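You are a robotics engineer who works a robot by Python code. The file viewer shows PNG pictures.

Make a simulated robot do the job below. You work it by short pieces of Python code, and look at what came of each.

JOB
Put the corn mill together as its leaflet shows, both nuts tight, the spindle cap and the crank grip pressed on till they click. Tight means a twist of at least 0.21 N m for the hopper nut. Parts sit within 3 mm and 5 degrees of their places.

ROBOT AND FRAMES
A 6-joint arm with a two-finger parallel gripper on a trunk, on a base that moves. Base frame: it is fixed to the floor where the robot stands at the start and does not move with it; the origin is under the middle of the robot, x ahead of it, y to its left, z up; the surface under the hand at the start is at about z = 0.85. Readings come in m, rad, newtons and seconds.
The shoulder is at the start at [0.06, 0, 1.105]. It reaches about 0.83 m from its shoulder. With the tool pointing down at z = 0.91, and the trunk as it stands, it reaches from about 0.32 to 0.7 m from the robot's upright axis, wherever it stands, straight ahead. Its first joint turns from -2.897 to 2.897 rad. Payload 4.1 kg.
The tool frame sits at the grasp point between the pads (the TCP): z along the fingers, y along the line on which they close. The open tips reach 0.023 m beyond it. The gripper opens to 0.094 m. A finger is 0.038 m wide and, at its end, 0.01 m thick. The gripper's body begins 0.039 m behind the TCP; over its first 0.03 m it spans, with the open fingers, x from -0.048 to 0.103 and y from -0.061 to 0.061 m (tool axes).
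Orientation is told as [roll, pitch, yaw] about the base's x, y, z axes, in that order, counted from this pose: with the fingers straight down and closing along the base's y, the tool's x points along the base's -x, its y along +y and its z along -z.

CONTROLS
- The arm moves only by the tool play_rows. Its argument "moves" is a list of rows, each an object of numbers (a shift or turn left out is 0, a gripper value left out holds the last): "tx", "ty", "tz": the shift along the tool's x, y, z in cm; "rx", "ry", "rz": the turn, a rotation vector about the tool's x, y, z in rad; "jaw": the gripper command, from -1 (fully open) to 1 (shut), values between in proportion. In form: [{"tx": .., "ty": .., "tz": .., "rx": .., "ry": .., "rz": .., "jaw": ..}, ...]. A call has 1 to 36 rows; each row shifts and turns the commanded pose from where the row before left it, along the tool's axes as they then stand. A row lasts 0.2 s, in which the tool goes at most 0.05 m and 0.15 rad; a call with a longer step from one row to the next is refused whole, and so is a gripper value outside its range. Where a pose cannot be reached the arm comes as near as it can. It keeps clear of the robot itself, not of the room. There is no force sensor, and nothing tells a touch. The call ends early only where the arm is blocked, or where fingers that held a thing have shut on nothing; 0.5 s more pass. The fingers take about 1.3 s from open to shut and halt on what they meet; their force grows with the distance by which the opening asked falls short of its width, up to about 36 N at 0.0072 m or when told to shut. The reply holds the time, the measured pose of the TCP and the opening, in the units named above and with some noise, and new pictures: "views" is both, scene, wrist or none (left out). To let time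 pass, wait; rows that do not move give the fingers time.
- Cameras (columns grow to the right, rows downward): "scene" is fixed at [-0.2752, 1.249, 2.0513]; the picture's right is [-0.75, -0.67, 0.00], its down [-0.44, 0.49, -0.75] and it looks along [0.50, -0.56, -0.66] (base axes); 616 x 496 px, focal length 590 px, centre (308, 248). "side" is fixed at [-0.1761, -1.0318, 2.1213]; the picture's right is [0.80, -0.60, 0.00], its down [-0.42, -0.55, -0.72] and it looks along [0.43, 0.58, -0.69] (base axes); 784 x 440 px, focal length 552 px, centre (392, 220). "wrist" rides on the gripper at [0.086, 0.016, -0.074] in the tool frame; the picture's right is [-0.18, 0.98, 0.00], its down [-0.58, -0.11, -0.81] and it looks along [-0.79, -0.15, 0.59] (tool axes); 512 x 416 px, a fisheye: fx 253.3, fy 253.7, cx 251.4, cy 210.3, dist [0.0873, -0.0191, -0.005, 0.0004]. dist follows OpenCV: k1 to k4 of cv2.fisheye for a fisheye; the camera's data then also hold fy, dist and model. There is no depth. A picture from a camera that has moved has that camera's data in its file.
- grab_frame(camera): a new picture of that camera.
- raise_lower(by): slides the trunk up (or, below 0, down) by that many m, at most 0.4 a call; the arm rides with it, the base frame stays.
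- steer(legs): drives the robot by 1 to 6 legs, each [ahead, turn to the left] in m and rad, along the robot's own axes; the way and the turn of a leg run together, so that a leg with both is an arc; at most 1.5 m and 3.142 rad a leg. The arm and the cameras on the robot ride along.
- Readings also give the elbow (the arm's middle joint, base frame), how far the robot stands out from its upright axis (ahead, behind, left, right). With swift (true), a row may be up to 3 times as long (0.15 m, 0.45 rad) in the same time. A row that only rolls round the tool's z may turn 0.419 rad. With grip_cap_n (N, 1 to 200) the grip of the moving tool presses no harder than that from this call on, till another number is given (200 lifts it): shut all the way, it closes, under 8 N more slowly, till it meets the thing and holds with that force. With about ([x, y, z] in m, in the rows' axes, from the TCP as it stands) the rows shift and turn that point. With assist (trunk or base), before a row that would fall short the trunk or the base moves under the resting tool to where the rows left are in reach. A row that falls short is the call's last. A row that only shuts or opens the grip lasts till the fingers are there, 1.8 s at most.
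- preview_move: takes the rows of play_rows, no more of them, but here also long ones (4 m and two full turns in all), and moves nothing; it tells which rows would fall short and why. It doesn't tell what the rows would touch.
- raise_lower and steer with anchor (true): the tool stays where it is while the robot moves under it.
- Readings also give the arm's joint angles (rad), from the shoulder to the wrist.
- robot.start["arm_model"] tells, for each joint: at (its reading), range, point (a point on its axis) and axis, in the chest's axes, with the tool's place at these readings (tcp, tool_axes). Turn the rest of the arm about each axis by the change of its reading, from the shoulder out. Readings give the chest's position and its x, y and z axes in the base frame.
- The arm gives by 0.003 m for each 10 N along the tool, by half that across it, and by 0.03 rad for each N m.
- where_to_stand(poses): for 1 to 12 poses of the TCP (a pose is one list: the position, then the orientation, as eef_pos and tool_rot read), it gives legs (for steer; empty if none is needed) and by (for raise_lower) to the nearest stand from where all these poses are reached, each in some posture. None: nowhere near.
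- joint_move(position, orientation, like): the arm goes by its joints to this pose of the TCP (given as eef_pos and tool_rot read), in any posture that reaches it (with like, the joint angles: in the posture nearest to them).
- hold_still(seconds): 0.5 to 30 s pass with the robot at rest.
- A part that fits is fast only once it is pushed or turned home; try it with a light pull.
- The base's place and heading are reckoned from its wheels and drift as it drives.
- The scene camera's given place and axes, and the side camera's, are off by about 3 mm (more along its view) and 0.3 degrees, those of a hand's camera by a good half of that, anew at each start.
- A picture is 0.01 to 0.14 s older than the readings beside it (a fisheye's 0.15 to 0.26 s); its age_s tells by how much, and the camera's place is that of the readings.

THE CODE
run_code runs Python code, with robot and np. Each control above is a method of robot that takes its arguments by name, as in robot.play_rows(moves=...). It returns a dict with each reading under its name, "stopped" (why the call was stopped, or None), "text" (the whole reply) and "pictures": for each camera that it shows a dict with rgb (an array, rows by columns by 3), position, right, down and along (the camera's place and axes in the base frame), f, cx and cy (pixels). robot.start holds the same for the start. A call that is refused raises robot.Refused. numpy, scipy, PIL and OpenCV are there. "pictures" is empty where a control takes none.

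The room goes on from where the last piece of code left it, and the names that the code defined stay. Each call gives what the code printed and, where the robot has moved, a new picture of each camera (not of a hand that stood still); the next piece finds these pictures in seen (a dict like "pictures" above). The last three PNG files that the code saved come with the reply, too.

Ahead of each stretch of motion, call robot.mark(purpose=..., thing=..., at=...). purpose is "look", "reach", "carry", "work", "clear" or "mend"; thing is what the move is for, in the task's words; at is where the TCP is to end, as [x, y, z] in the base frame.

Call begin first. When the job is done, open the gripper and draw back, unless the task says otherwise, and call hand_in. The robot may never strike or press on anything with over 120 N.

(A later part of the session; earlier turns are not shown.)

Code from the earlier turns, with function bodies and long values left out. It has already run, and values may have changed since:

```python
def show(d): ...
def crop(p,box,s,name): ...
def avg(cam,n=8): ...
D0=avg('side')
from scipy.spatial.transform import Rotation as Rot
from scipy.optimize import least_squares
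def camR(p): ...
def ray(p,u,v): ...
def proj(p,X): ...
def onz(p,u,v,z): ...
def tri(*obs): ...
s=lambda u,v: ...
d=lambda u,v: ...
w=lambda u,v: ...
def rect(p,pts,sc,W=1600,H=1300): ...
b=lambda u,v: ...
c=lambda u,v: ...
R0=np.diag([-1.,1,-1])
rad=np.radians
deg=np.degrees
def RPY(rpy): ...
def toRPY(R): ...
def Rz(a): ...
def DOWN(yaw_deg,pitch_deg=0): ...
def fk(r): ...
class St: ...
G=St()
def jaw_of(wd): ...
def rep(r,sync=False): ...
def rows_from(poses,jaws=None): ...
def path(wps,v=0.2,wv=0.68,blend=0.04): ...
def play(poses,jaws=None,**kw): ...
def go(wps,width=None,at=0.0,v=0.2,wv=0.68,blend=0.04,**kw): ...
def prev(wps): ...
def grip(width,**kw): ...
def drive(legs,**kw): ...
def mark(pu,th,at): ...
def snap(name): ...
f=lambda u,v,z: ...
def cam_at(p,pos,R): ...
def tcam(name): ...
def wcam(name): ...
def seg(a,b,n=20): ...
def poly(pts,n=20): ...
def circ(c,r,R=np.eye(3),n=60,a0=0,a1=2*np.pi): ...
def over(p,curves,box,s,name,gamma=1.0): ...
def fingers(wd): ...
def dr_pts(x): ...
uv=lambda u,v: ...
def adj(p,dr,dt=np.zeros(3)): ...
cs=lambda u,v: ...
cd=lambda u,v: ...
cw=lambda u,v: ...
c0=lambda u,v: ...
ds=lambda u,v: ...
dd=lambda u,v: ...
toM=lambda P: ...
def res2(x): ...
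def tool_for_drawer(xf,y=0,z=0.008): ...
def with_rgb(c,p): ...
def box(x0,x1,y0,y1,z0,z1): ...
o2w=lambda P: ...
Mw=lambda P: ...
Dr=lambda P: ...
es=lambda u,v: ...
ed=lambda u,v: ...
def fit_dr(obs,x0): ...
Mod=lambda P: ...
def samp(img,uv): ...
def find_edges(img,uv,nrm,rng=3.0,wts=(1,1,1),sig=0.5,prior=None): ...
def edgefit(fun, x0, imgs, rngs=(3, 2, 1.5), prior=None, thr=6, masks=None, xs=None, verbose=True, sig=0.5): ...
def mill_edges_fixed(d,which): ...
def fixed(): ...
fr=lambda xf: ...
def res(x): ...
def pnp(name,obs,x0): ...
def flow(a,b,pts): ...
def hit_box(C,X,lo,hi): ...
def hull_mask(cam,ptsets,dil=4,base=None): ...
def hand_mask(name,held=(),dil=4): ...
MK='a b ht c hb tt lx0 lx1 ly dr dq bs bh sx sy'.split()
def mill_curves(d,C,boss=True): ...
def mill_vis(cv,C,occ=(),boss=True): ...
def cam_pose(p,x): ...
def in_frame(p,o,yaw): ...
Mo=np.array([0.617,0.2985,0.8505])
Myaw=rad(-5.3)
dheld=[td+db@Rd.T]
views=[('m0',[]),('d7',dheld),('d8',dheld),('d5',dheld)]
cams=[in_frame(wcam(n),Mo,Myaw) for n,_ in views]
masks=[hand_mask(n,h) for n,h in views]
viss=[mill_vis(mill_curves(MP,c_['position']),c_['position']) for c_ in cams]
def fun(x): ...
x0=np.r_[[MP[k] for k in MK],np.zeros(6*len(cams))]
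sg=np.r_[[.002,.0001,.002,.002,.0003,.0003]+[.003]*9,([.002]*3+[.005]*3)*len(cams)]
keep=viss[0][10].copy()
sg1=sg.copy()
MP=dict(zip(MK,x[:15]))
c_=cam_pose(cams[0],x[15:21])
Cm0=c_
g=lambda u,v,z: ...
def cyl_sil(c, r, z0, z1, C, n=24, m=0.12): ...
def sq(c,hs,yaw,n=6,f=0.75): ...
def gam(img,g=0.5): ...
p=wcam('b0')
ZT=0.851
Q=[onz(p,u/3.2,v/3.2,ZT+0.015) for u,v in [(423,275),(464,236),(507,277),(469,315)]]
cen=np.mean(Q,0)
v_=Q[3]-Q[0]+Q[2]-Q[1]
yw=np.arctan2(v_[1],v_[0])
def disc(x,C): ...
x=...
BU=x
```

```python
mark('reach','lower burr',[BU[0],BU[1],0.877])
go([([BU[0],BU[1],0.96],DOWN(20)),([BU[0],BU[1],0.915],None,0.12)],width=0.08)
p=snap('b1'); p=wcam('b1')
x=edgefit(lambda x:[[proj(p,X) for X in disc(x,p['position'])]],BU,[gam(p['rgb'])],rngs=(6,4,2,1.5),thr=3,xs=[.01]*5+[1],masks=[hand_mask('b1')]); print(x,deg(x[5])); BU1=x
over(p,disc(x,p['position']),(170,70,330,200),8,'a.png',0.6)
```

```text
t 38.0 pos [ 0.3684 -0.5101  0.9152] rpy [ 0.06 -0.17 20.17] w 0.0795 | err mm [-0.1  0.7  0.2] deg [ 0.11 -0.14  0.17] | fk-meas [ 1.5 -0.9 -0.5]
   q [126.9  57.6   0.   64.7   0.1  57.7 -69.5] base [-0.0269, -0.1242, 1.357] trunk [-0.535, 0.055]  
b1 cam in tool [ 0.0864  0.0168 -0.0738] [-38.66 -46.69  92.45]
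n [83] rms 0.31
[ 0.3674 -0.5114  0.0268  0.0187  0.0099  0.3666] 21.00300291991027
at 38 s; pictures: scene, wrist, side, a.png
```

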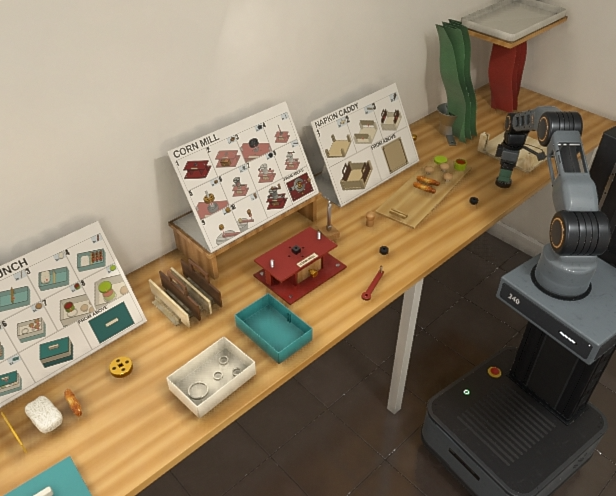

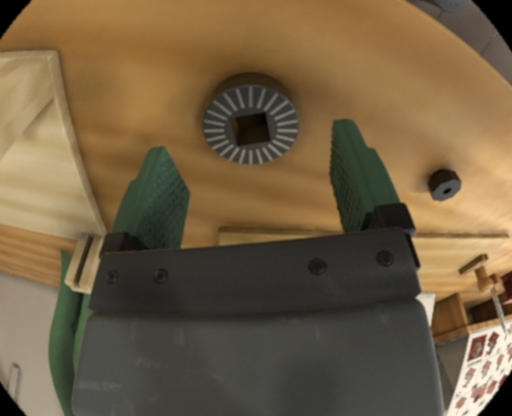

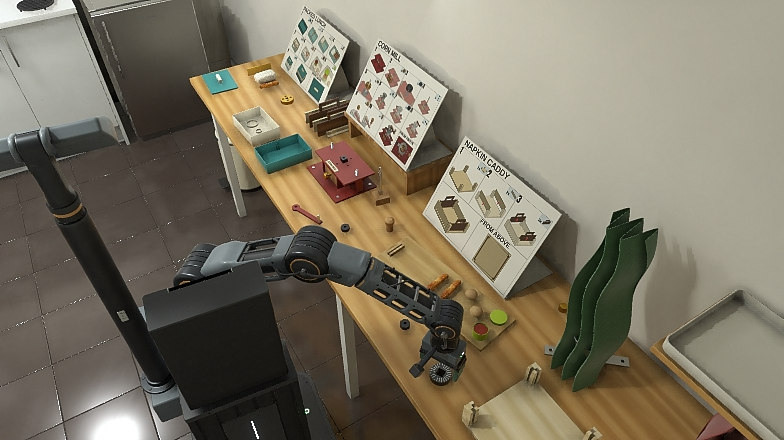

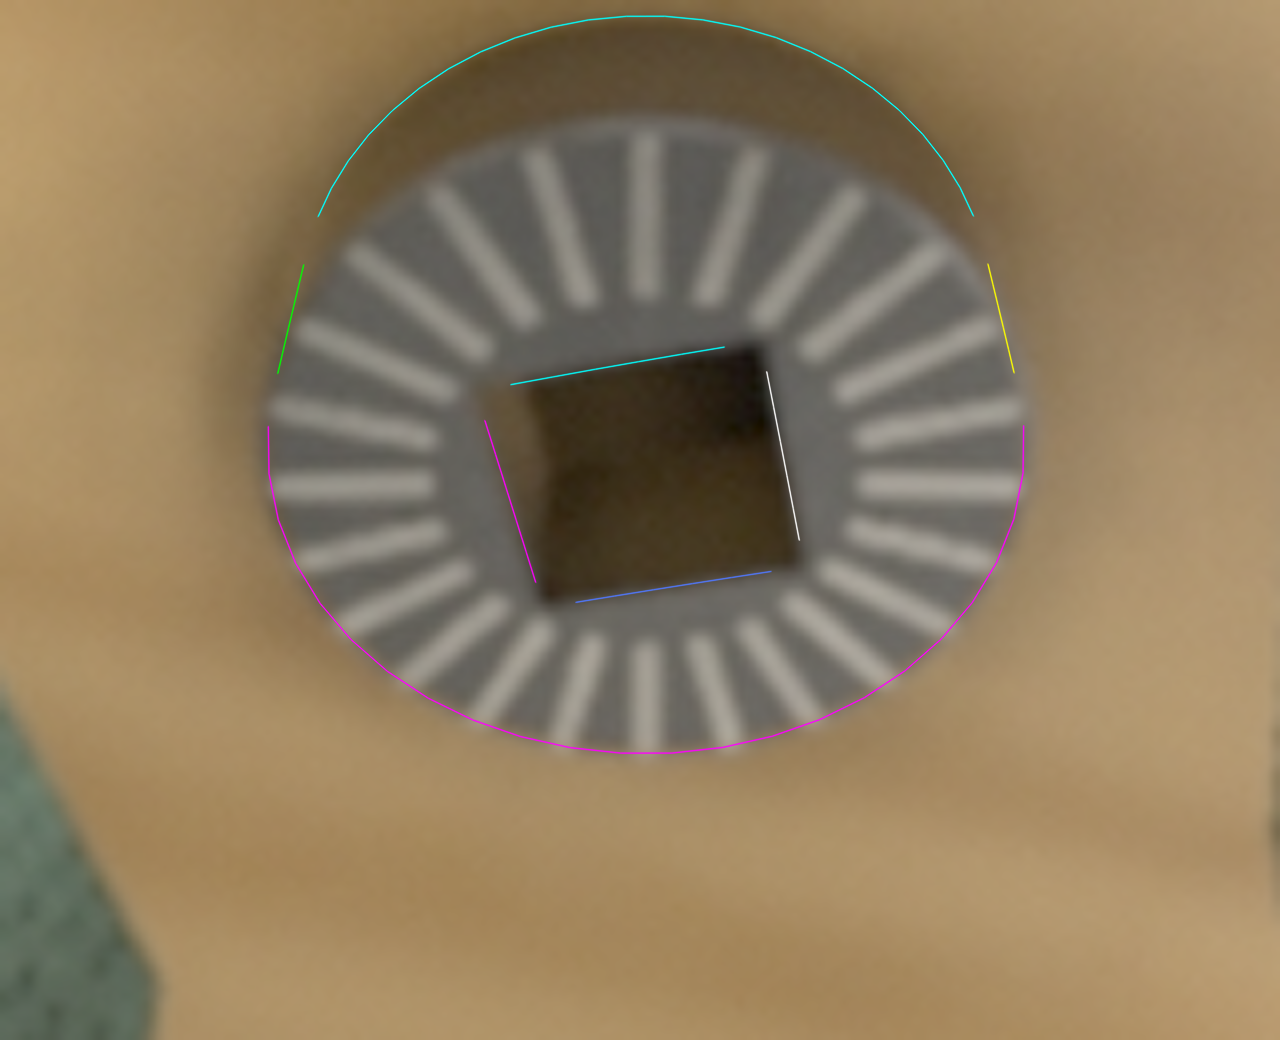

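```python
tg=np.array([0.368,-0.5112,0.8765])
go([(tg,DOWN(20.8))],v=0.08)
snap('b2'); grip(0); p=snap('b3')
crop(np.hstack([G.V['b2']['rgb'][90:230,160:350],G.V['b3']['rgb'][90:230,160:350]]),(0,0,380,140),4.4,'a.png')
```

```text
t 40.1 pos [ 0.3687 -0.5099  0.8774] rpy [ 0.11 -0.06 20.51] w 0.0795 | err mm [0.7 1.3 0.9] deg [ 0.13 -0.01 -0.29] | fk-meas [ 0.4 -0.2 -0.1]
   q [126.9  61.5   0.   64.2   0.1  54.3 -70. ] base [-0.0269, -0.1241, 1.357] trunk [-0.535, 0.055]  
b2 cam in tool [ 0.0875  0.0181 -0.0746] [-38.82 -46.76  92.34]
t 41.4 pos [ 0.3678 -0.5101  0.8777] rpy [ 0.06 -0.17 21.03] w 0.0549 | err mm [-0.2  1.1  1.2] deg [ 0.11 -0.14  0.23] | fk-meas [ 1.6 -0.  -1.9]
   q [126.9  61.8   0.   63.8   0.2  54.6 -70.5] base [-0.0269, -0.1241, 1.357] trunk [-0.535, 0.055]  
b3 cam in tool [ 0.0865  0.0162 -0.0736] [-38.84 -46.57  92.41]
at 41 s; pictures: scene, wrist, side, a.png
```

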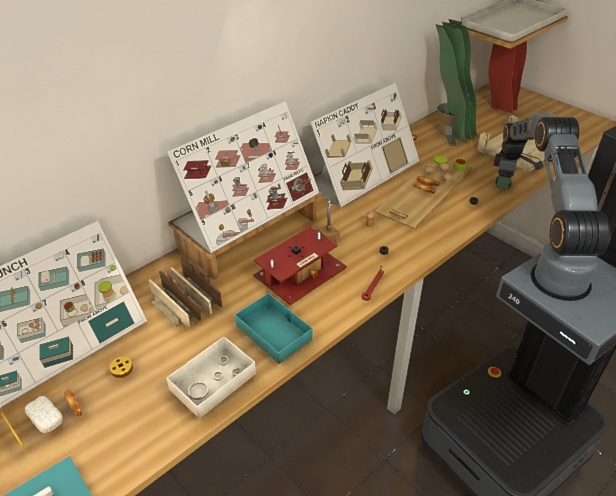

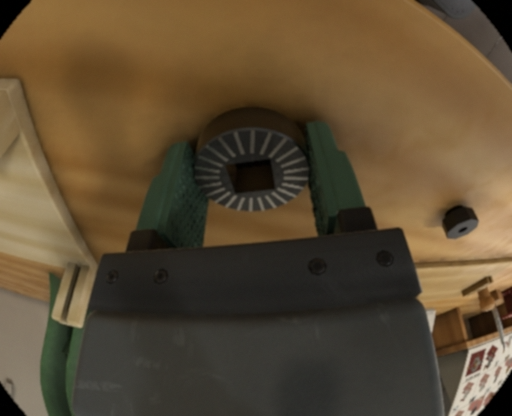

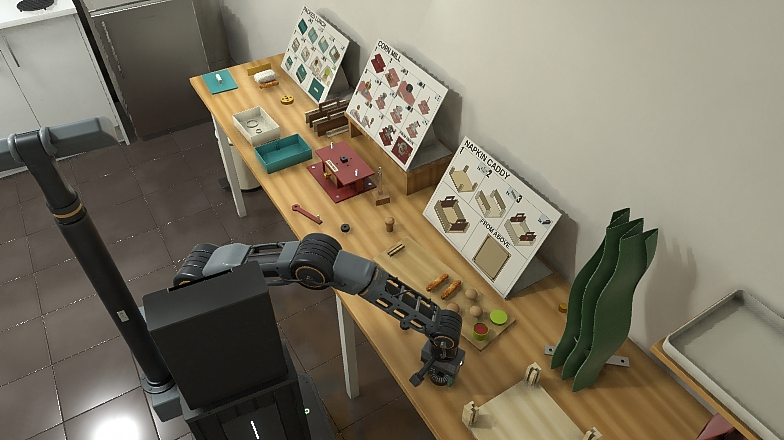

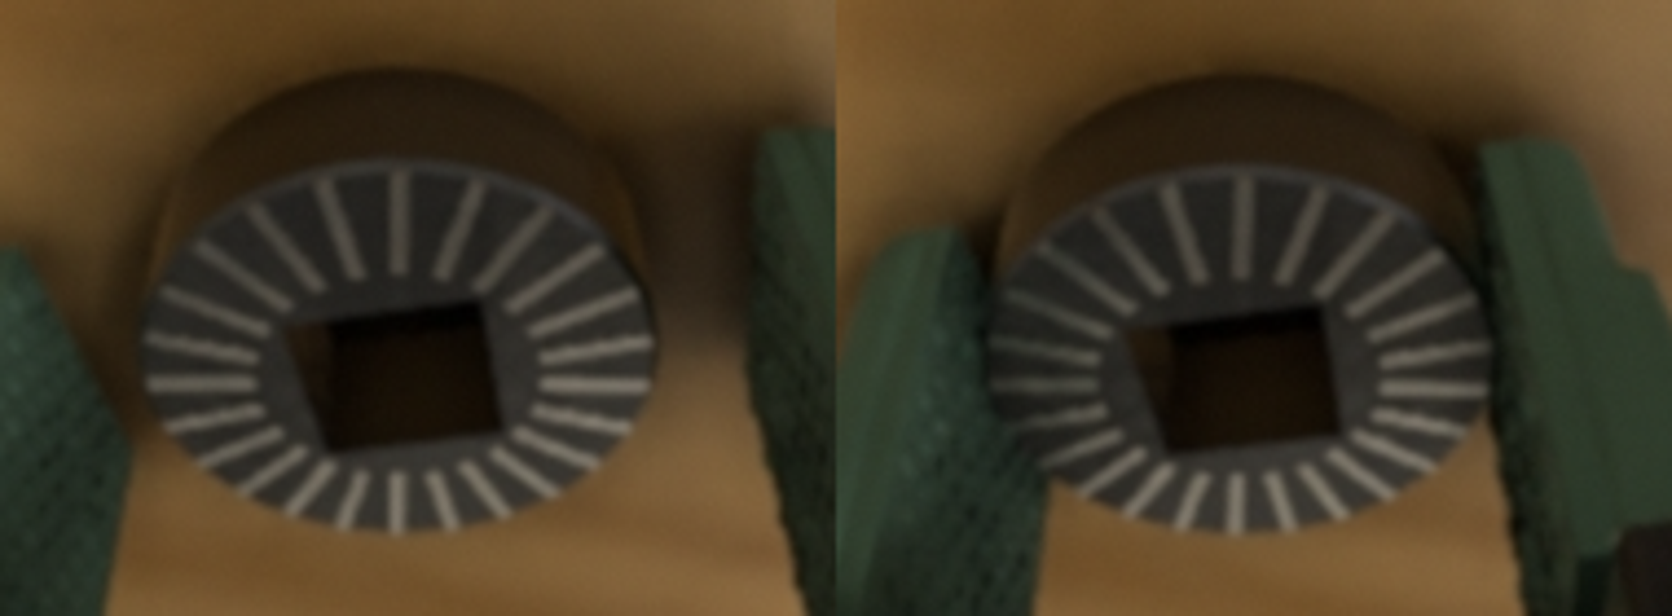

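```python
print(flow('b2','b3',[(460,222),(12,85),(75,280),(490,295)]))
tg=np.array([0.613,0.303,1.005])
mark('carry','lower burr',[0.617,0.30,0.942])
go([(G.p+[0,0,0.04],None,0.12),([0.42,-0.40,1.04],DOWN(10)),([0.50,-0.06,1.05],DOWN(-5.3))],v=0.22)
drive([[0.35,0]])
p=snap('b4'); crop(p,(0,0,512,416),2.8,'a.png')
```

```text
[[-2.4476  0.9218]
 [ 1.6832 -0.9277]
 [-0.4382 -1.3627]
 [-2.656   0.6303]]
t 45.0 pos [ 0.4993 -0.0596  1.0519] rpy [-0.11 -0.17 -5.44] w 0.0548 | err mm [-0.7  0.4  1.9] deg [-0.13 -0.16 -0.14] | fk-meas [ 1.4  0.6 -1.8]
   q [76.8 32.2  0.  85.  -0.2 62.7  6.3] base [-0.0269, -0.1241, 1.357] trunk [-0.535, 0.055]  
t 47.5 pos [0.5765 0.2759 1.0522] rpy [-0.06 -0.17 -5.73] w 0.0548 | err mm [0. 0. 0.] deg [0. 0. 0.] | fk-meas [ 1.3 -0.6 -0.8]
   q [76.8 32.2  0.  84.9 -0.2 62.7  6.2] base [0.0504, 0.2129, 1.35] trunk [-0.535, 0.055]  
b4 cam in tool [ 0.0867  0.0162 -0.0738] [-38.76 -46.71  92.21]
at 47 s; pictures: scene, wrist, side, a.png
```

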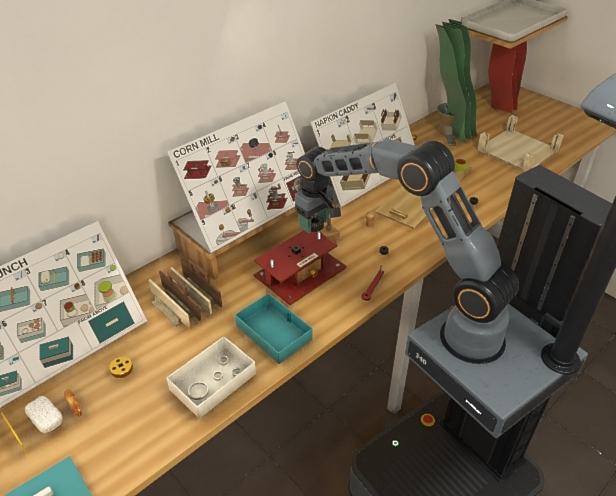

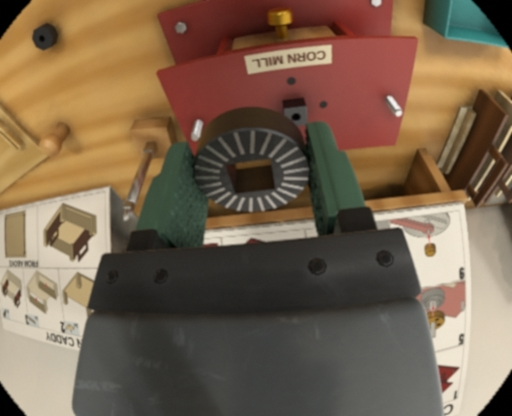

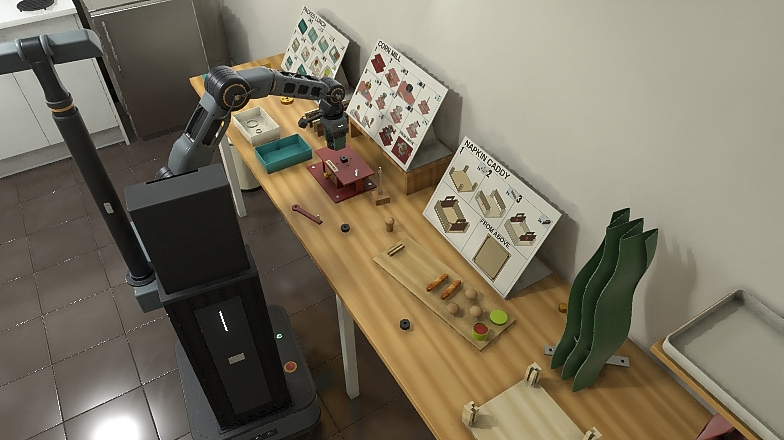

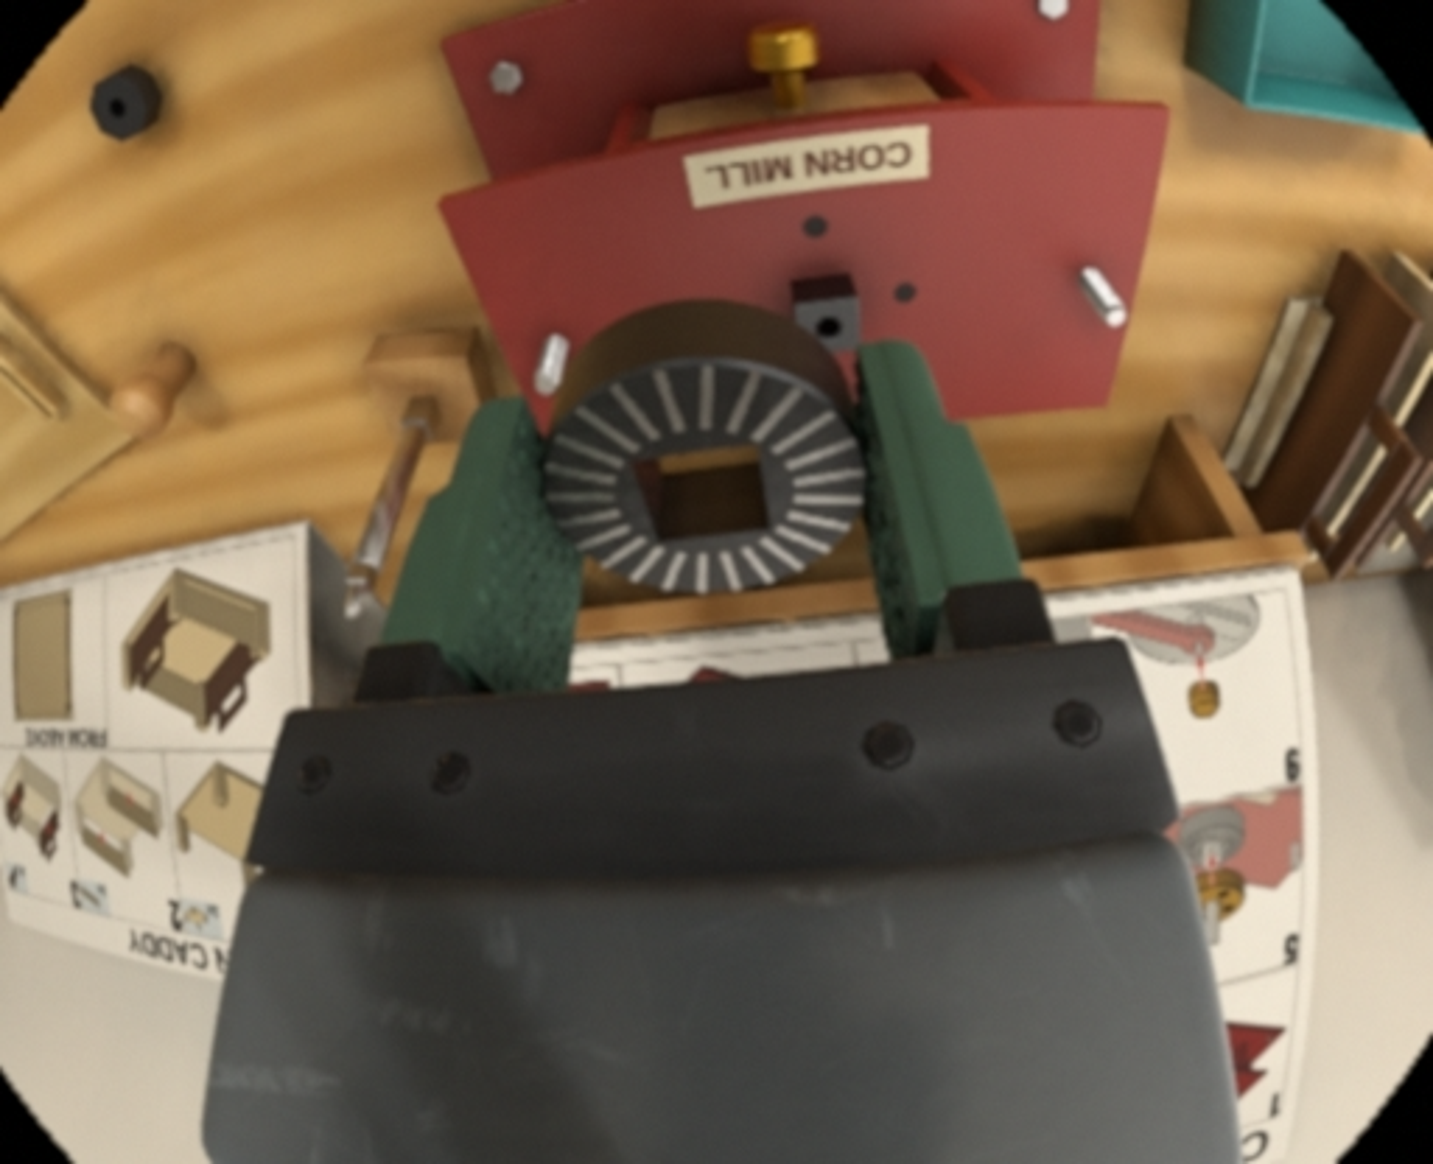

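```python
MK='a b ht c hb tt lx0 lx1 ly dr dq bs bh bt sy'.split()
MP['bt']=0.113; MP.pop('sx',None)
def mill_curves(d,C,boss=True):
    a,b,ht,c,hb,tt,lx0,lx1,ly,dr,dq,bs,bh,bt,sy=[d[k] for k in MK]; e=0.065
    out=[seg([lx0,-ly*.93,ht],[lx0,ly*.93,ht],24),seg([lx1,-ly*.93,ht],[lx1,ly*.93,ht],24),seg([lx0+.002,ly,ht],[lx1-.002,ly,ht],8),seg([lx0+.002,-ly,ht],[lx1-.002,-ly,ht],8)]
    out+=[seg([a,-bt*.96,ht-tt*(C[0]>.06)],[a,bt*.96,ht-tt*(C[0]>.06)],50)]
    for sg in (1,-1):
        z=ht-tt*(C[1]*sg>.113); out.append(seg([-a*.93,sg*bt,z],[a*.93,sg*bt,z],36))
        z=hb*(C[1]*sg<.115); out.append(seg([-c*.96,sg*b,z],[e*.93,sg*b,z],36))
    z=hb*(C[0]>-.1); out.append(seg([-c,-b*.96,z],[-c,b*.96,z],50))
    z=ht-tt*(C[0]<-.06); out.append(seg([-a,-bt*.96,z],[-a,bt*.96,z],50))
    for k in range(4): out.append(circ([dr*np.cos(k*np.pi/2),dr*np.sin(k*np.pi/2),ht],dq,n=12,a1=2*np.pi*11/12))
    if boss:
        z=ht+bh*(C[0]>-.01); out.append(seg([-bs,-bs*.7,z],[-bs,bs*.7,z],8))
        z=ht+bh*(C[0]<.01); out.append(seg([bs,-bs*.7,z],[bs,bs*.7,z],8))
        if C[0]<-.05: out.append(seg([-bs,-bs*.7,ht+bh],[-bs,bs*.7,ht+bh],8))
        for sg in (1,-1):
            z=ht+bh*(C[1]*sg<.03); out.append(seg([-bs*.7,sg*bs,z],[bs*.7,sg*bs,z],8))
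    return out
def init_mill(name,obs):
    p=wcam(name)
    o=least_squares(lambda x:np.concatenate([proj(in_frame(p,x[:3],x[3]),np.array(P))-m for P,m in obs]),[*Mo,Myaw],x_scale=0.01); print('init',o.x[:3],deg(o.x[3]),np.round(o.fun,1)); return o.x[:3],o.x[3]
Mo,Myaw=init_mill('b4',[([-.06,-.113,.066],np.array([438,206])/2.8),([-.06,.113,.066],np.array([1170,108])/2.8),([.06,.113,.066],np.array([1108,406])/2.8),([0,0,.081],np.array([828,326])/2.8),([-.1,-.115,.006],np.array([441,42])/2.8)])
bheld=[np.vstack([circ([0,0,.009],.029),circ([0,0,.027],.029)])]
views=[('m0',[]),('d7',dheld),('b4',bheld)]
cams=[Cm0,cams[1],in_frame(wcam('b4'),Mo,Myaw)]; masks=[hand_mask(n,h) for n,h in views]
viss=[viss[0],viss[1],mill_vis(mill_curves(MP,cams[2]['position']),cams[2]['position'])]
MP['ht']=0.066
x0=np.r_[[MP[k] for k in MK],np.zeros(6*len(cams))]; sg=np.r_[[.002,.00005,.002,.002,.0003,.0003]+[.003]*9,([.002]*3+[.005]*3)*len(cams)]
x=edgefit(fun,x0,[c_['rgb'] for c_ in cams],rngs=(2.5,2,1.5,1.5),prior=lambda x:(x-x0)/sg*0.3,masks=masks)
print({k:round(v*1e3,2) for k,v in zip(MK,x.tolist())}); MP=dict(zip(MK,x[:15]))
for j in range(len(cams)): print(views[j][0],x[15+6*j:18+6*j]*1e3,deg(x[18+6*j:21+6*j]))
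cams=[cam_pose(c_,x[15+6*j:21+6*j]) for j,c_ in enumerate(cams)]
c_=cams[2]; over(c_,[X[v] for X,v in zip(mill_curves(MP,c_['position']),viss[2]) if v.sum()>2],(140,0,440,170),5.5,'a.png')
# burr: top face frame
def burr_curves(d):
    r,h,hs,rw,r0=d; out=[]
    for k in range(24):
        R=Rz(rad(15*k))
        for s_ in (1,-1): out.append(seg([r0+.002,s_*rw,0],[r-.003,s_*rw,0],4)@R.T)
    out+=sq([0,0,0],hs,0,8)
    out+=[circ([0,0,0],r,n=30,a0=rad(-65),a1=rad(45)),circ([0,0,-h],r,n=30,a0=rad(115),a1=rad(225))]
    return out
def part_T(x): 
    R=R0@Rot.from_rotvec(x[3:6]).as_matrix(); return lambda P:x[:3]+np.array(P)@R.T
tc=tcam('b4'); xb0=np.array([0,0,0.009,0,0,0,0.028,0.016,0.0103,0.001,0.015]); sgb=np.array([.01,.01,.01,.05,.05,.1,1e-5,.002,.001,.0005,1e-5])
o_=onz(tc,254,177,0.009); xb0[:3]=o_
xb=edgefit(lambda x:[[proj(tc,part_T(x)(X)) for X in burr_curves(x[6:])]],xb0,[tc['rgb']],rngs=(2.5,2,1.5,1.2),prior=lambda x:(x-xb0)/sgb*0.3,thr=4); print(xb[:3]*1e3,deg(xb[3:6]),xb[6:]*1e3)
over(tc,[part_T(xb)(X) for X in burr_curves(xb[6:])],(185,95,325,225),9,'b.png',0.7)
```

```text
init [0.6244 0.3033 0.8495] -5.628684107615584 [-0.1 -0.1  0.2  0.5 -0.2 -0.5  0.3 -0.3 -0.3  0.3]
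Traceback (most recent call last):
  File "code36", line 31, in <module>
    x=edgefit(fun,x0,[c_['rgb'] for c_ in cams],rngs=(2.5,2,1.5,1.5),prior=lambda x:(x-x0)/sg*0.3,masks=masks)
  File "code22", line 20, in edgefit
    for j,(img,cv) in enumerate(zip(imgs,fun(x))):
                                         ~~~^^^
  File "code29", line 62, in fun
    return [[proj(cam_pose(c_,x[15+6*j:21+6*j]),X[v]) for X,v in zip(mill_curves(d,c_['position']),viss[j]) if v.sum()>2] for j,c_ in enumerate(cams)]
                                                ~^^^
IndexError: boolean index did not match indexed array along axis 0; size of axis is 50 but size of corresponding boolean axis is 40
at 47 s; pictures: none, as the robot has not moved
```

```python
viss=[mill_vis(mill_curves(MP,c_['position']),c_['position']) for c_ in cams]
for i in range(len(viss[1])):
    if i not in (6,8,9,10): viss[1][i][:]=False
x=edgefit(fun,x0,[c_['rgb'] for c_ in cams],rngs=(2.5,2,1.5,1.5),prior=lambda x:(x-x0)/sg*0.3,masks=masks)
print({k:round(v*1e3,2) for k,v in zip(MK,x.tolist())}); MP=dict(zip(MK,x[:15]))
for j in range(len(cams)): print(views[j][0],x[15+6*j:18+6*j]*1e3,deg(x[18+6*j:21+6*j]))
cams=[cam_pose(c_,x[15+6*j:21+6*j]) for j,c_ in enumerate(cams)]
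c_=cams[2]; over(c_,[X[v] for X,v in zip(mill_curves(MP,c_['position']),viss[2]) if v.sum()>2],(140,0,440,170),5.5,'a.png')
def burr_curves(d):
    r,h,hs,rw,r0=d; out=[]
    for k in range(24):
        R=Rz(rad(15*k))
        for s_ in (1,-1): out.append(seg([r0+.002,s_*rw,0],[r-.003,s_*rw,0],4)@R.T)
    out+=sq([0,0,0],hs,0,8)
    out+=[circ([0,0,0],r,n=30,a0=rad(-45),a1=rad(65)),circ([0,0,-h],r,n=30,a0=rad(115),a1=rad(225))]
    return out
def part_T(x): 
    R=R0@Rot.from_rotvec(x[3:6]).as_matrix(); return lambda P:x[:3]+np.array(P)@R.T
tc=tcam('b4'); xb0=np.array([0,0,0.009,0,0,0,0.028,0.016,0.0103,0.001,0.015]); sgb=np.array([.01,.01,.01,.05,.05,.1,1e-5,.002,.001,.0005,1e-5])
o_=onz(tc,252,177,0.009); xb0[:3]=o_
xb=edgefit(lambda x:[[proj(tc,part_T(x)(X)) for X in burr_curves(x[6:])]],xb0,[tc['rgb']],rngs=(2.5,2,1.5,1.2),prior=lambda x:(x-xb0)/sgb*0.3,thr=4); print(xb[:3]*1e3,deg(xb[3:6]),xb[6:]*1e3)
over(tc,[part_T(xb)(X) for X in burr_curves(xb[6:])],(185,95,325,225),9,'b.png',0.7)
```

```text
n [293, 91, 228] rms 0.17
{'a': 60.33, 'b': 115.0, 'ht': 67.43, 'c': 100.31, 'hb': 6.1, 'tt': 7.07, 'lx0': -56.75, 'lx1': -40.06, 'ly': 35.47, 'dr': 27.77, 'dq': 3.43, 'bs': 10.13, 'bh': 15.03, 'bt': 112.06, 'sy': 97.0}
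m0 [ 0.2839 -0.162   0.0557] [ 0.0224 -0.0021  0.0268]
d7 [ 0.8996 -0.1607 -1.1972] [-0.2235  0.0533  0.071 ]
b4 [ 0.0279  0.3502 -1.0258] [-0.0426 -0.1828  0.019 ]
n [281] rms 0.24
[-2.4033 -0.5163 11.3582] [0.3765 0.0044 0.7936] [27.9999 18.8617 10.4884  0.0014 15.    ]
at 47 s; pictures: a.png, b.png
```

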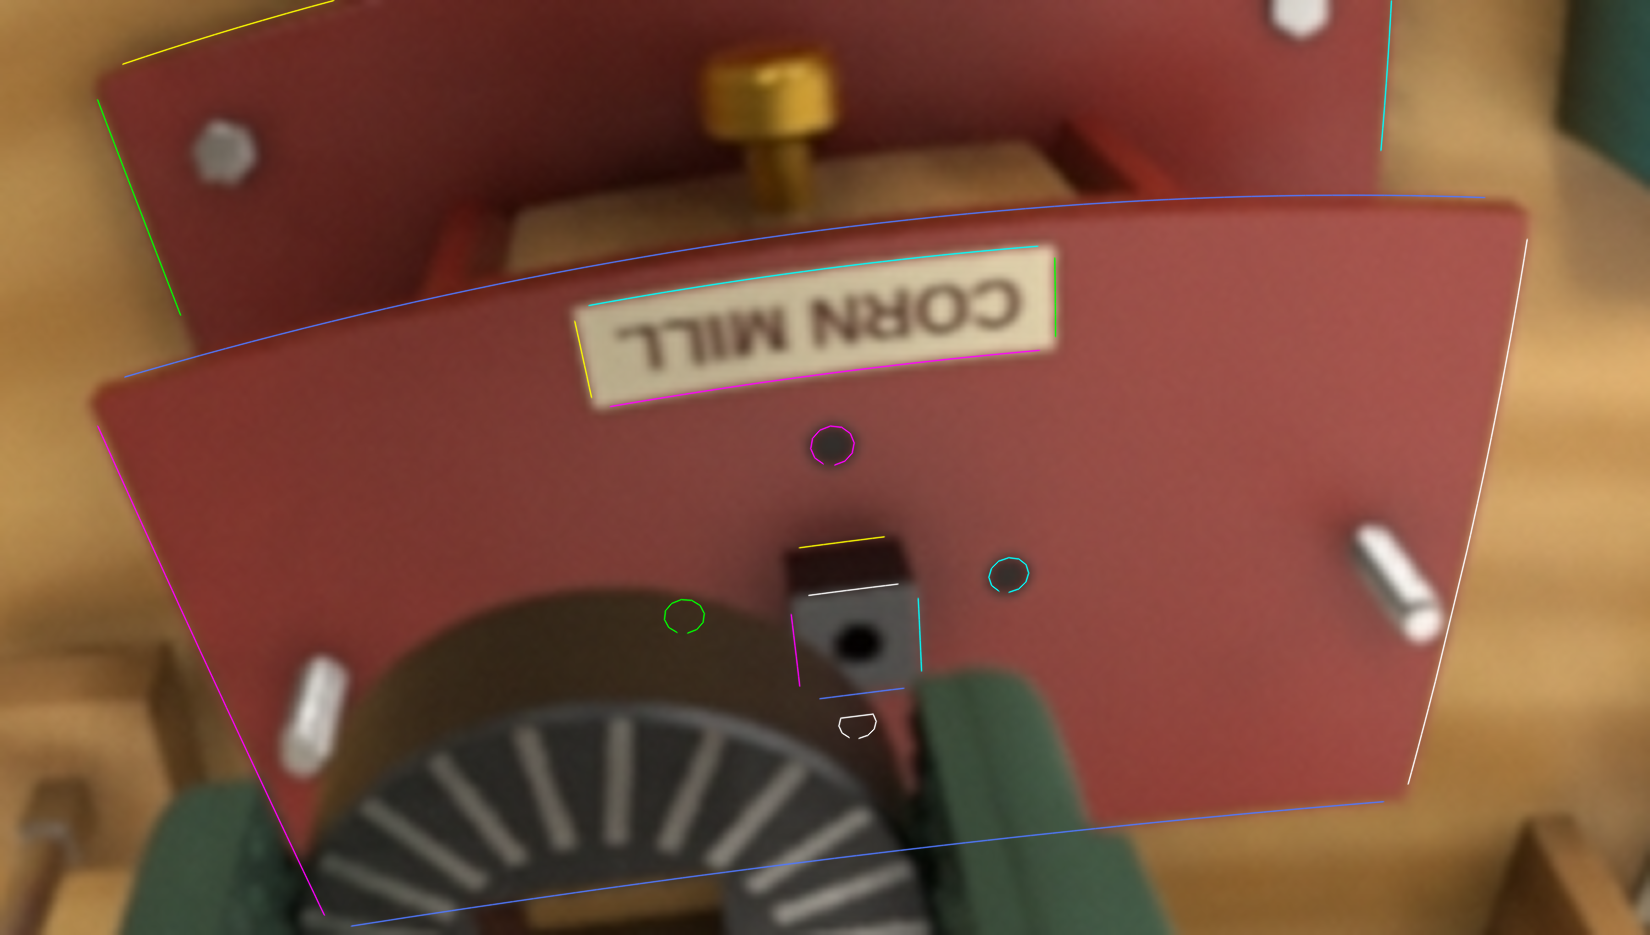

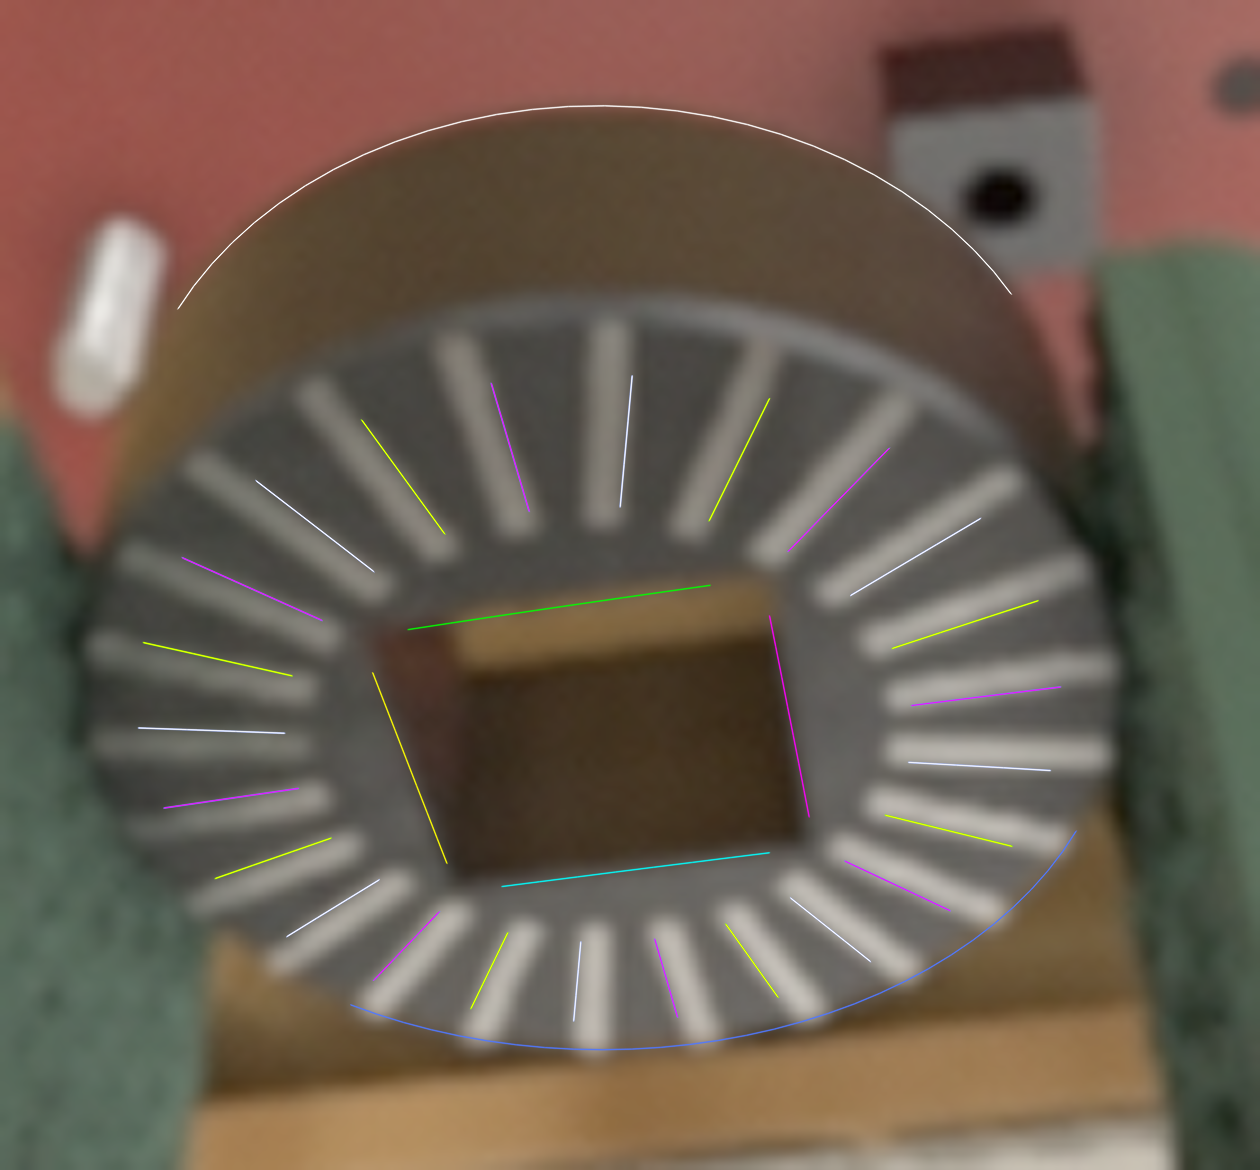

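```python
def burr_curves(d):
    r,h,hs,rw,ph,rf,rb,hb_,rh=d; out=[]
    for k in range(24):
        R=Rz(rad(15*k)+ph)
        for s_ in (1,-1): out.append(seg([.017,s_*rw,rh],[.025,s_*rw,rh],4)@R.T)
    out+=sq([0,0,0],hs,0,10)
    out+=[circ([0,0,0],rf,n=30,a0=rad(-45),a1=rad(55)),circ([0,0,-h],rb,n=40,a0=rad(110),a1=rad(235))]
    a=rad(169.4+71); out+=[seg([r*np.cos(a),r*np.sin(a),-.002],[r*np.cos(a),r*np.sin(a),-h+.002],10)]
    out+=[seg([hb_,-.008,-h],[hb_,.008,-h],10)]
    return out
xb0=np.array([0,0,0.009,0,0,rad(0.5),0.028,0.0175,0.0102,0.0008,rad(3.3),0.027,0.0275,0.0105,0.0004]); sgb=np.array([.01,.01,.01,.02,.02,.1,.002,.002,.001,.0002,.05,.002,.002,.003,.001])
xb0[:3]=onz(tc,251.5,177,0.009)
xb=edgefit(lambda x:[[proj(tc,part_T(x)(X)) for X in burr_curves(x[6:])]],xb0,[tc['rgb']],rngs=(2,1.5,1.5,1.2),prior=lambda x:np.r_[(x-xb0)/sgb*0.3,(x[2]+x[7]-0.0265)/1e-4],thr=3); print(xb[:3]*1e3,deg(xb[3:6]),xb[6:]*1e3,deg(xb[10]))
over(tc,[part_T(xb)(X) for X in burr_curves(xb[6:])+sq([0,0,-xb[7]],xb[8],0,10,1)],(185,95,325,225),9,'b.png',0.7)
```

```text
n [318] rms 0.18
[-0.1248 -0.0348  9.5448] [-0.0383 -0.1444 -0.4782] [27.6814 16.9551 10.2602  1.0027 67.4757 27.6003 27.8196  9.6359  0.4572] 3.8660726776376015
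at 47 s; pictures: b.png
```

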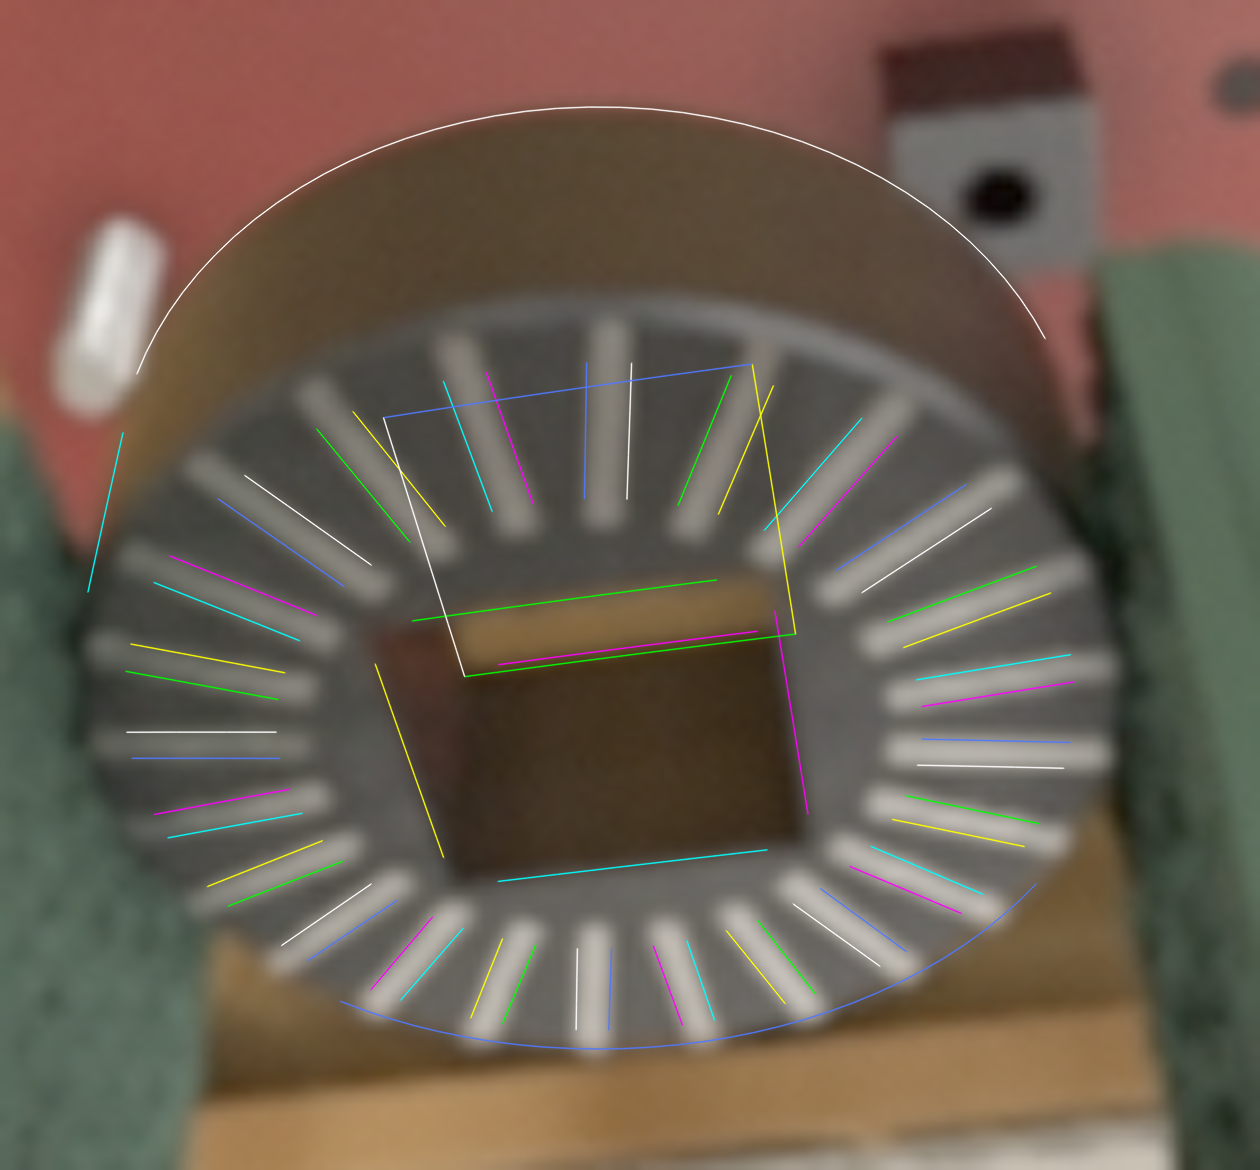

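```python
def locate(name,held=(),occ=(),boss=False,rngs=(6,4,2,1.5),pic=None,tilt=0.003,extra=None,box_=(0,0,512,260),sc=3.2):
    c0=in_frame(wcam(name),Mo,Myaw); m=hand_mask(name,held)
    if extra is not None: m&=hull_mask(c0,extra,6)
    cv=mill_curves(MP,c0['position'],boss); vs=mill_vis(cv,c0['position'],occ); cv=[X[v] for X,v in zip(cv,vs) if v.sum()>2]
    sg=np.array([.01,.01,.005,tilt,tilt,.02])
    x=edgefit(lambda x:[[proj(cam_pose(c0,x),X) for X in cv]],np.zeros(6),[c0['rgb']],rngs=rngs,prior=lambda x:x/sg*0.3,masks=[m],thr=4)
    c_=cam_pose(c0,x); Rt=camR(c_)@G.HER.T; pt=c_['position']-Rt@G.HEp; V=G.V[name]; V['mill']=(pt,Rt); V['mcam']=c_
    pc=Rz(Myaw).T@(V['cmd'][0]-Mo); pr=Rz(Myaw).T@(np.array(V['r']['eef_pos'])-Mo); Rc=Rz(Myaw).T@V['cmd'][1]
    print(name,'tool in mill',(pt*1e3).round(2),deg(toRPY(Rt)).round(2),'| seen-cmd',((pt-pc)*1e3).round(2),deg(Rot.from_matrix(Rt@Rc.T).as_rotvec()).round(2),'| seen-read',((pt-pr)*1e3).round(2),deg(x[3:]).round(2))
    if pic: over(c_,cv,box_,sc,pic)
    return pt,Rt
def Mod(P): return Mo+np.array(P,float)@Rz(Myaw).T
pt,Rt=locate('b4',bheld,boss=True)
Mo=G.p-Rz(Myaw)@pt; print(Mo)
hp=np.array([-0.0005,-0.0001,0.027]); hR=R0@Rot.from_rotvec(rad([0,0,-0.48])).as_matrix()   # burr bottom in tool
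ZB=MP['ht']+MP['bh']
def tool_for(P,Rp=np.eye(3)):
    R=Rp@hR.T; return np.array(P)-R@hp,R
p1,R1=tool_for([-0.001,0,ZB+0.005])
go([(Mod(p1+[0,0,0.04]),Rz(Myaw)@R1),(Mod(p1),None,0.06)],v=0.15)
snap('b5'); pt,Rt=locate('b5',bheld,pic='a.png'); print('burr',(pt+Rt@hp-[0,0,ZB])*1e3,deg(Rot.from_matrix(Rt@hR).as_rotvec()))
```

```text
n [231] rms 0.22
b4 tool in mill [-44.66 -31.65 201.96] [-0.1  -0.34 -0.08] | seen-cmd [ 0.31  0.31 -0.74] [-0.04 -0.17  0.03] | seen-read [ 0.31  0.31 -0.74] [-0.04 -0.17  0.03]
[0.624  0.303  0.8502]
t 49.3 pos [0.6242 0.3023 0.9641] rpy [-0.17 -0.17 -5.21] w 0.0548 | err mm [ 1.6 -1.  -0.6] deg [-0.19 -0.16 -0.07] | fk-meas [-0.3 -0.4  1.3]
   q [74.1 47.7  0.  74.1 -0.2 58.1  8.5] base [0.0503, 0.2126, 1.35] trunk [-0.535, 0.055]  
b5 cam in tool [ 0.0887  0.0163 -0.0747] [-38.83 -46.66  92.36]
n [184] rms 0.28
b5 tool in mill [ -0.75   0.31 116.1 ] [-0.25 -0.12  0.43] | seen-cmd [0.75 0.21 1.64] [-0.25 -0.13 -0.05] | seen-read [-0.97  1.    2.24] [-0.08  0.05  0.01]
burr [-0.1872  0.0916  6.64  ] [-0.2535 -0.1256 -0.0514]
at 49 s; pictures: scene, wrist, side, a.png
```

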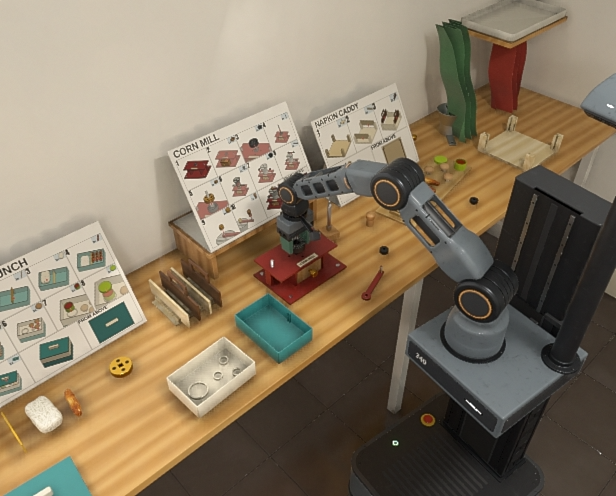

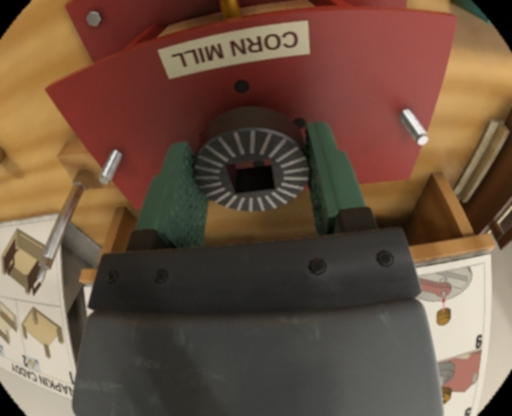

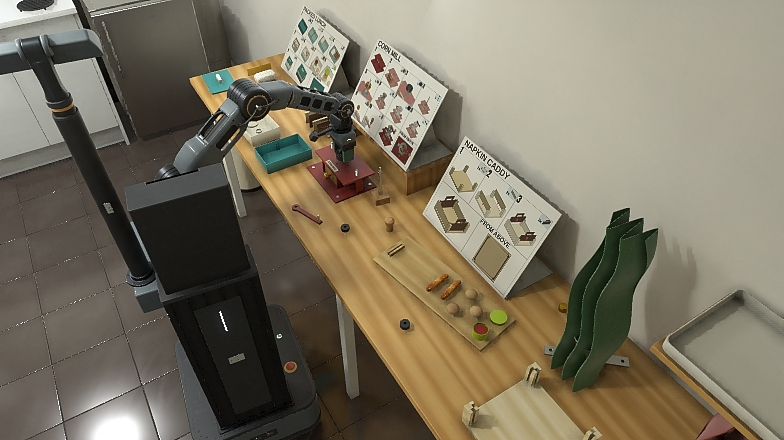

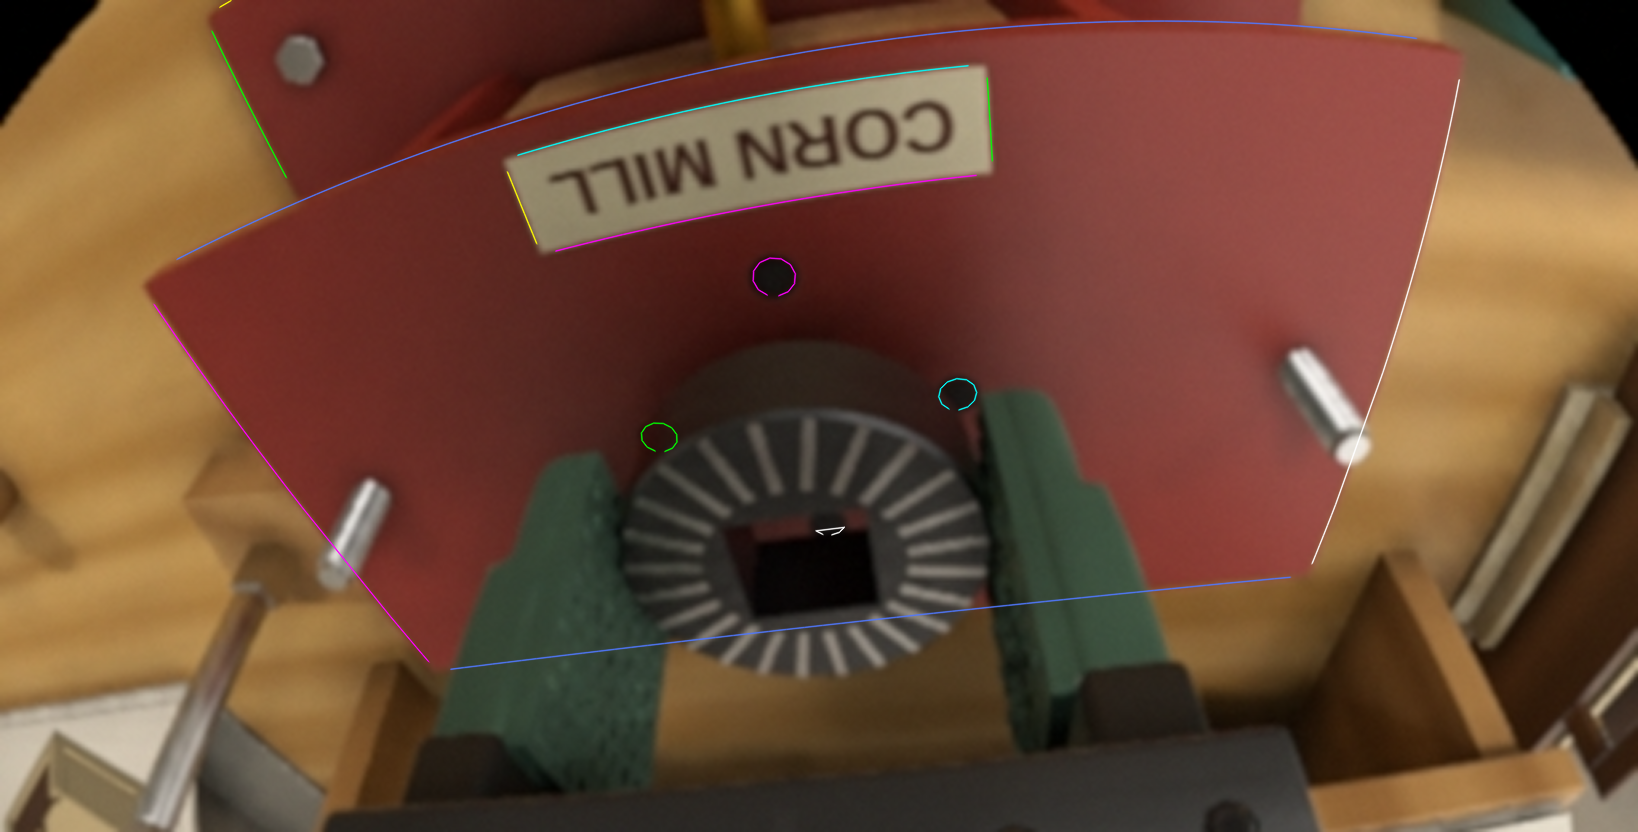

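```python
def mv(d,dr=(0,0,0),v=0.03,**kw):
    Rm=Rz(Myaw); return go([(G.p+Rm@(np.array(d,float)*1e-3),Rm@Rot.from_rotvec(rad(dr)).as_matrix()@Rm.T@G.R)],v=v,**kw)
mv([0.1,-0.1,-5.6],(0.15,0.1,0))
snap('b6'); pt,Rt=locate('b6',bheld); print('burr',(pt+Rt@hp-[0,0,ZB])*1e3,deg(Rot.from_matrix(Rt@hR).as_rotvec()))
c_=G.V['b6']['mcam']; over(c_,[],(220,150,290,200),20,'a.png',0.5); over(c_,sq([0,0,ZB],0.0101,0,10,1),(220,150,290,200),20,'b.png',0.5)
```

```text
t 50.1 pos [0.6215 0.3013 0.9606] rpy [-0.06  0.   -5.16] w 0.0548 | err mm [-1.2 -1.8  1.5] deg [-0.22 -0.08 -0.01] | fk-meas [1.9 0.7 1.2]
   q [74.1 48.1  0.  74.1 -0.1 57.8  8.4] base [0.0503, 0.2126, 1.35] trunk [-0.535, 0.055]  
b6 cam in tool [ 0.0857  0.018  -0.0749] [-38.77 -46.61  92.44]
n [179] rms 0.27
b6 tool in mill [ -0.64   0.86 110.74] [-0.21  0.03  0.47] | seen-cmd [0.76 0.87 1.88] [-0.36 -0.07 -0.01] | seen-read [1.72 2.82 0.38] [-0.15  0.03  0.  ]
burr [-0.1541  0.6711  1.2814] [-0.2054  0.0254 -0.006 ]
at 50 s; pictures: scene, wrist, side, a.png, b.png
```

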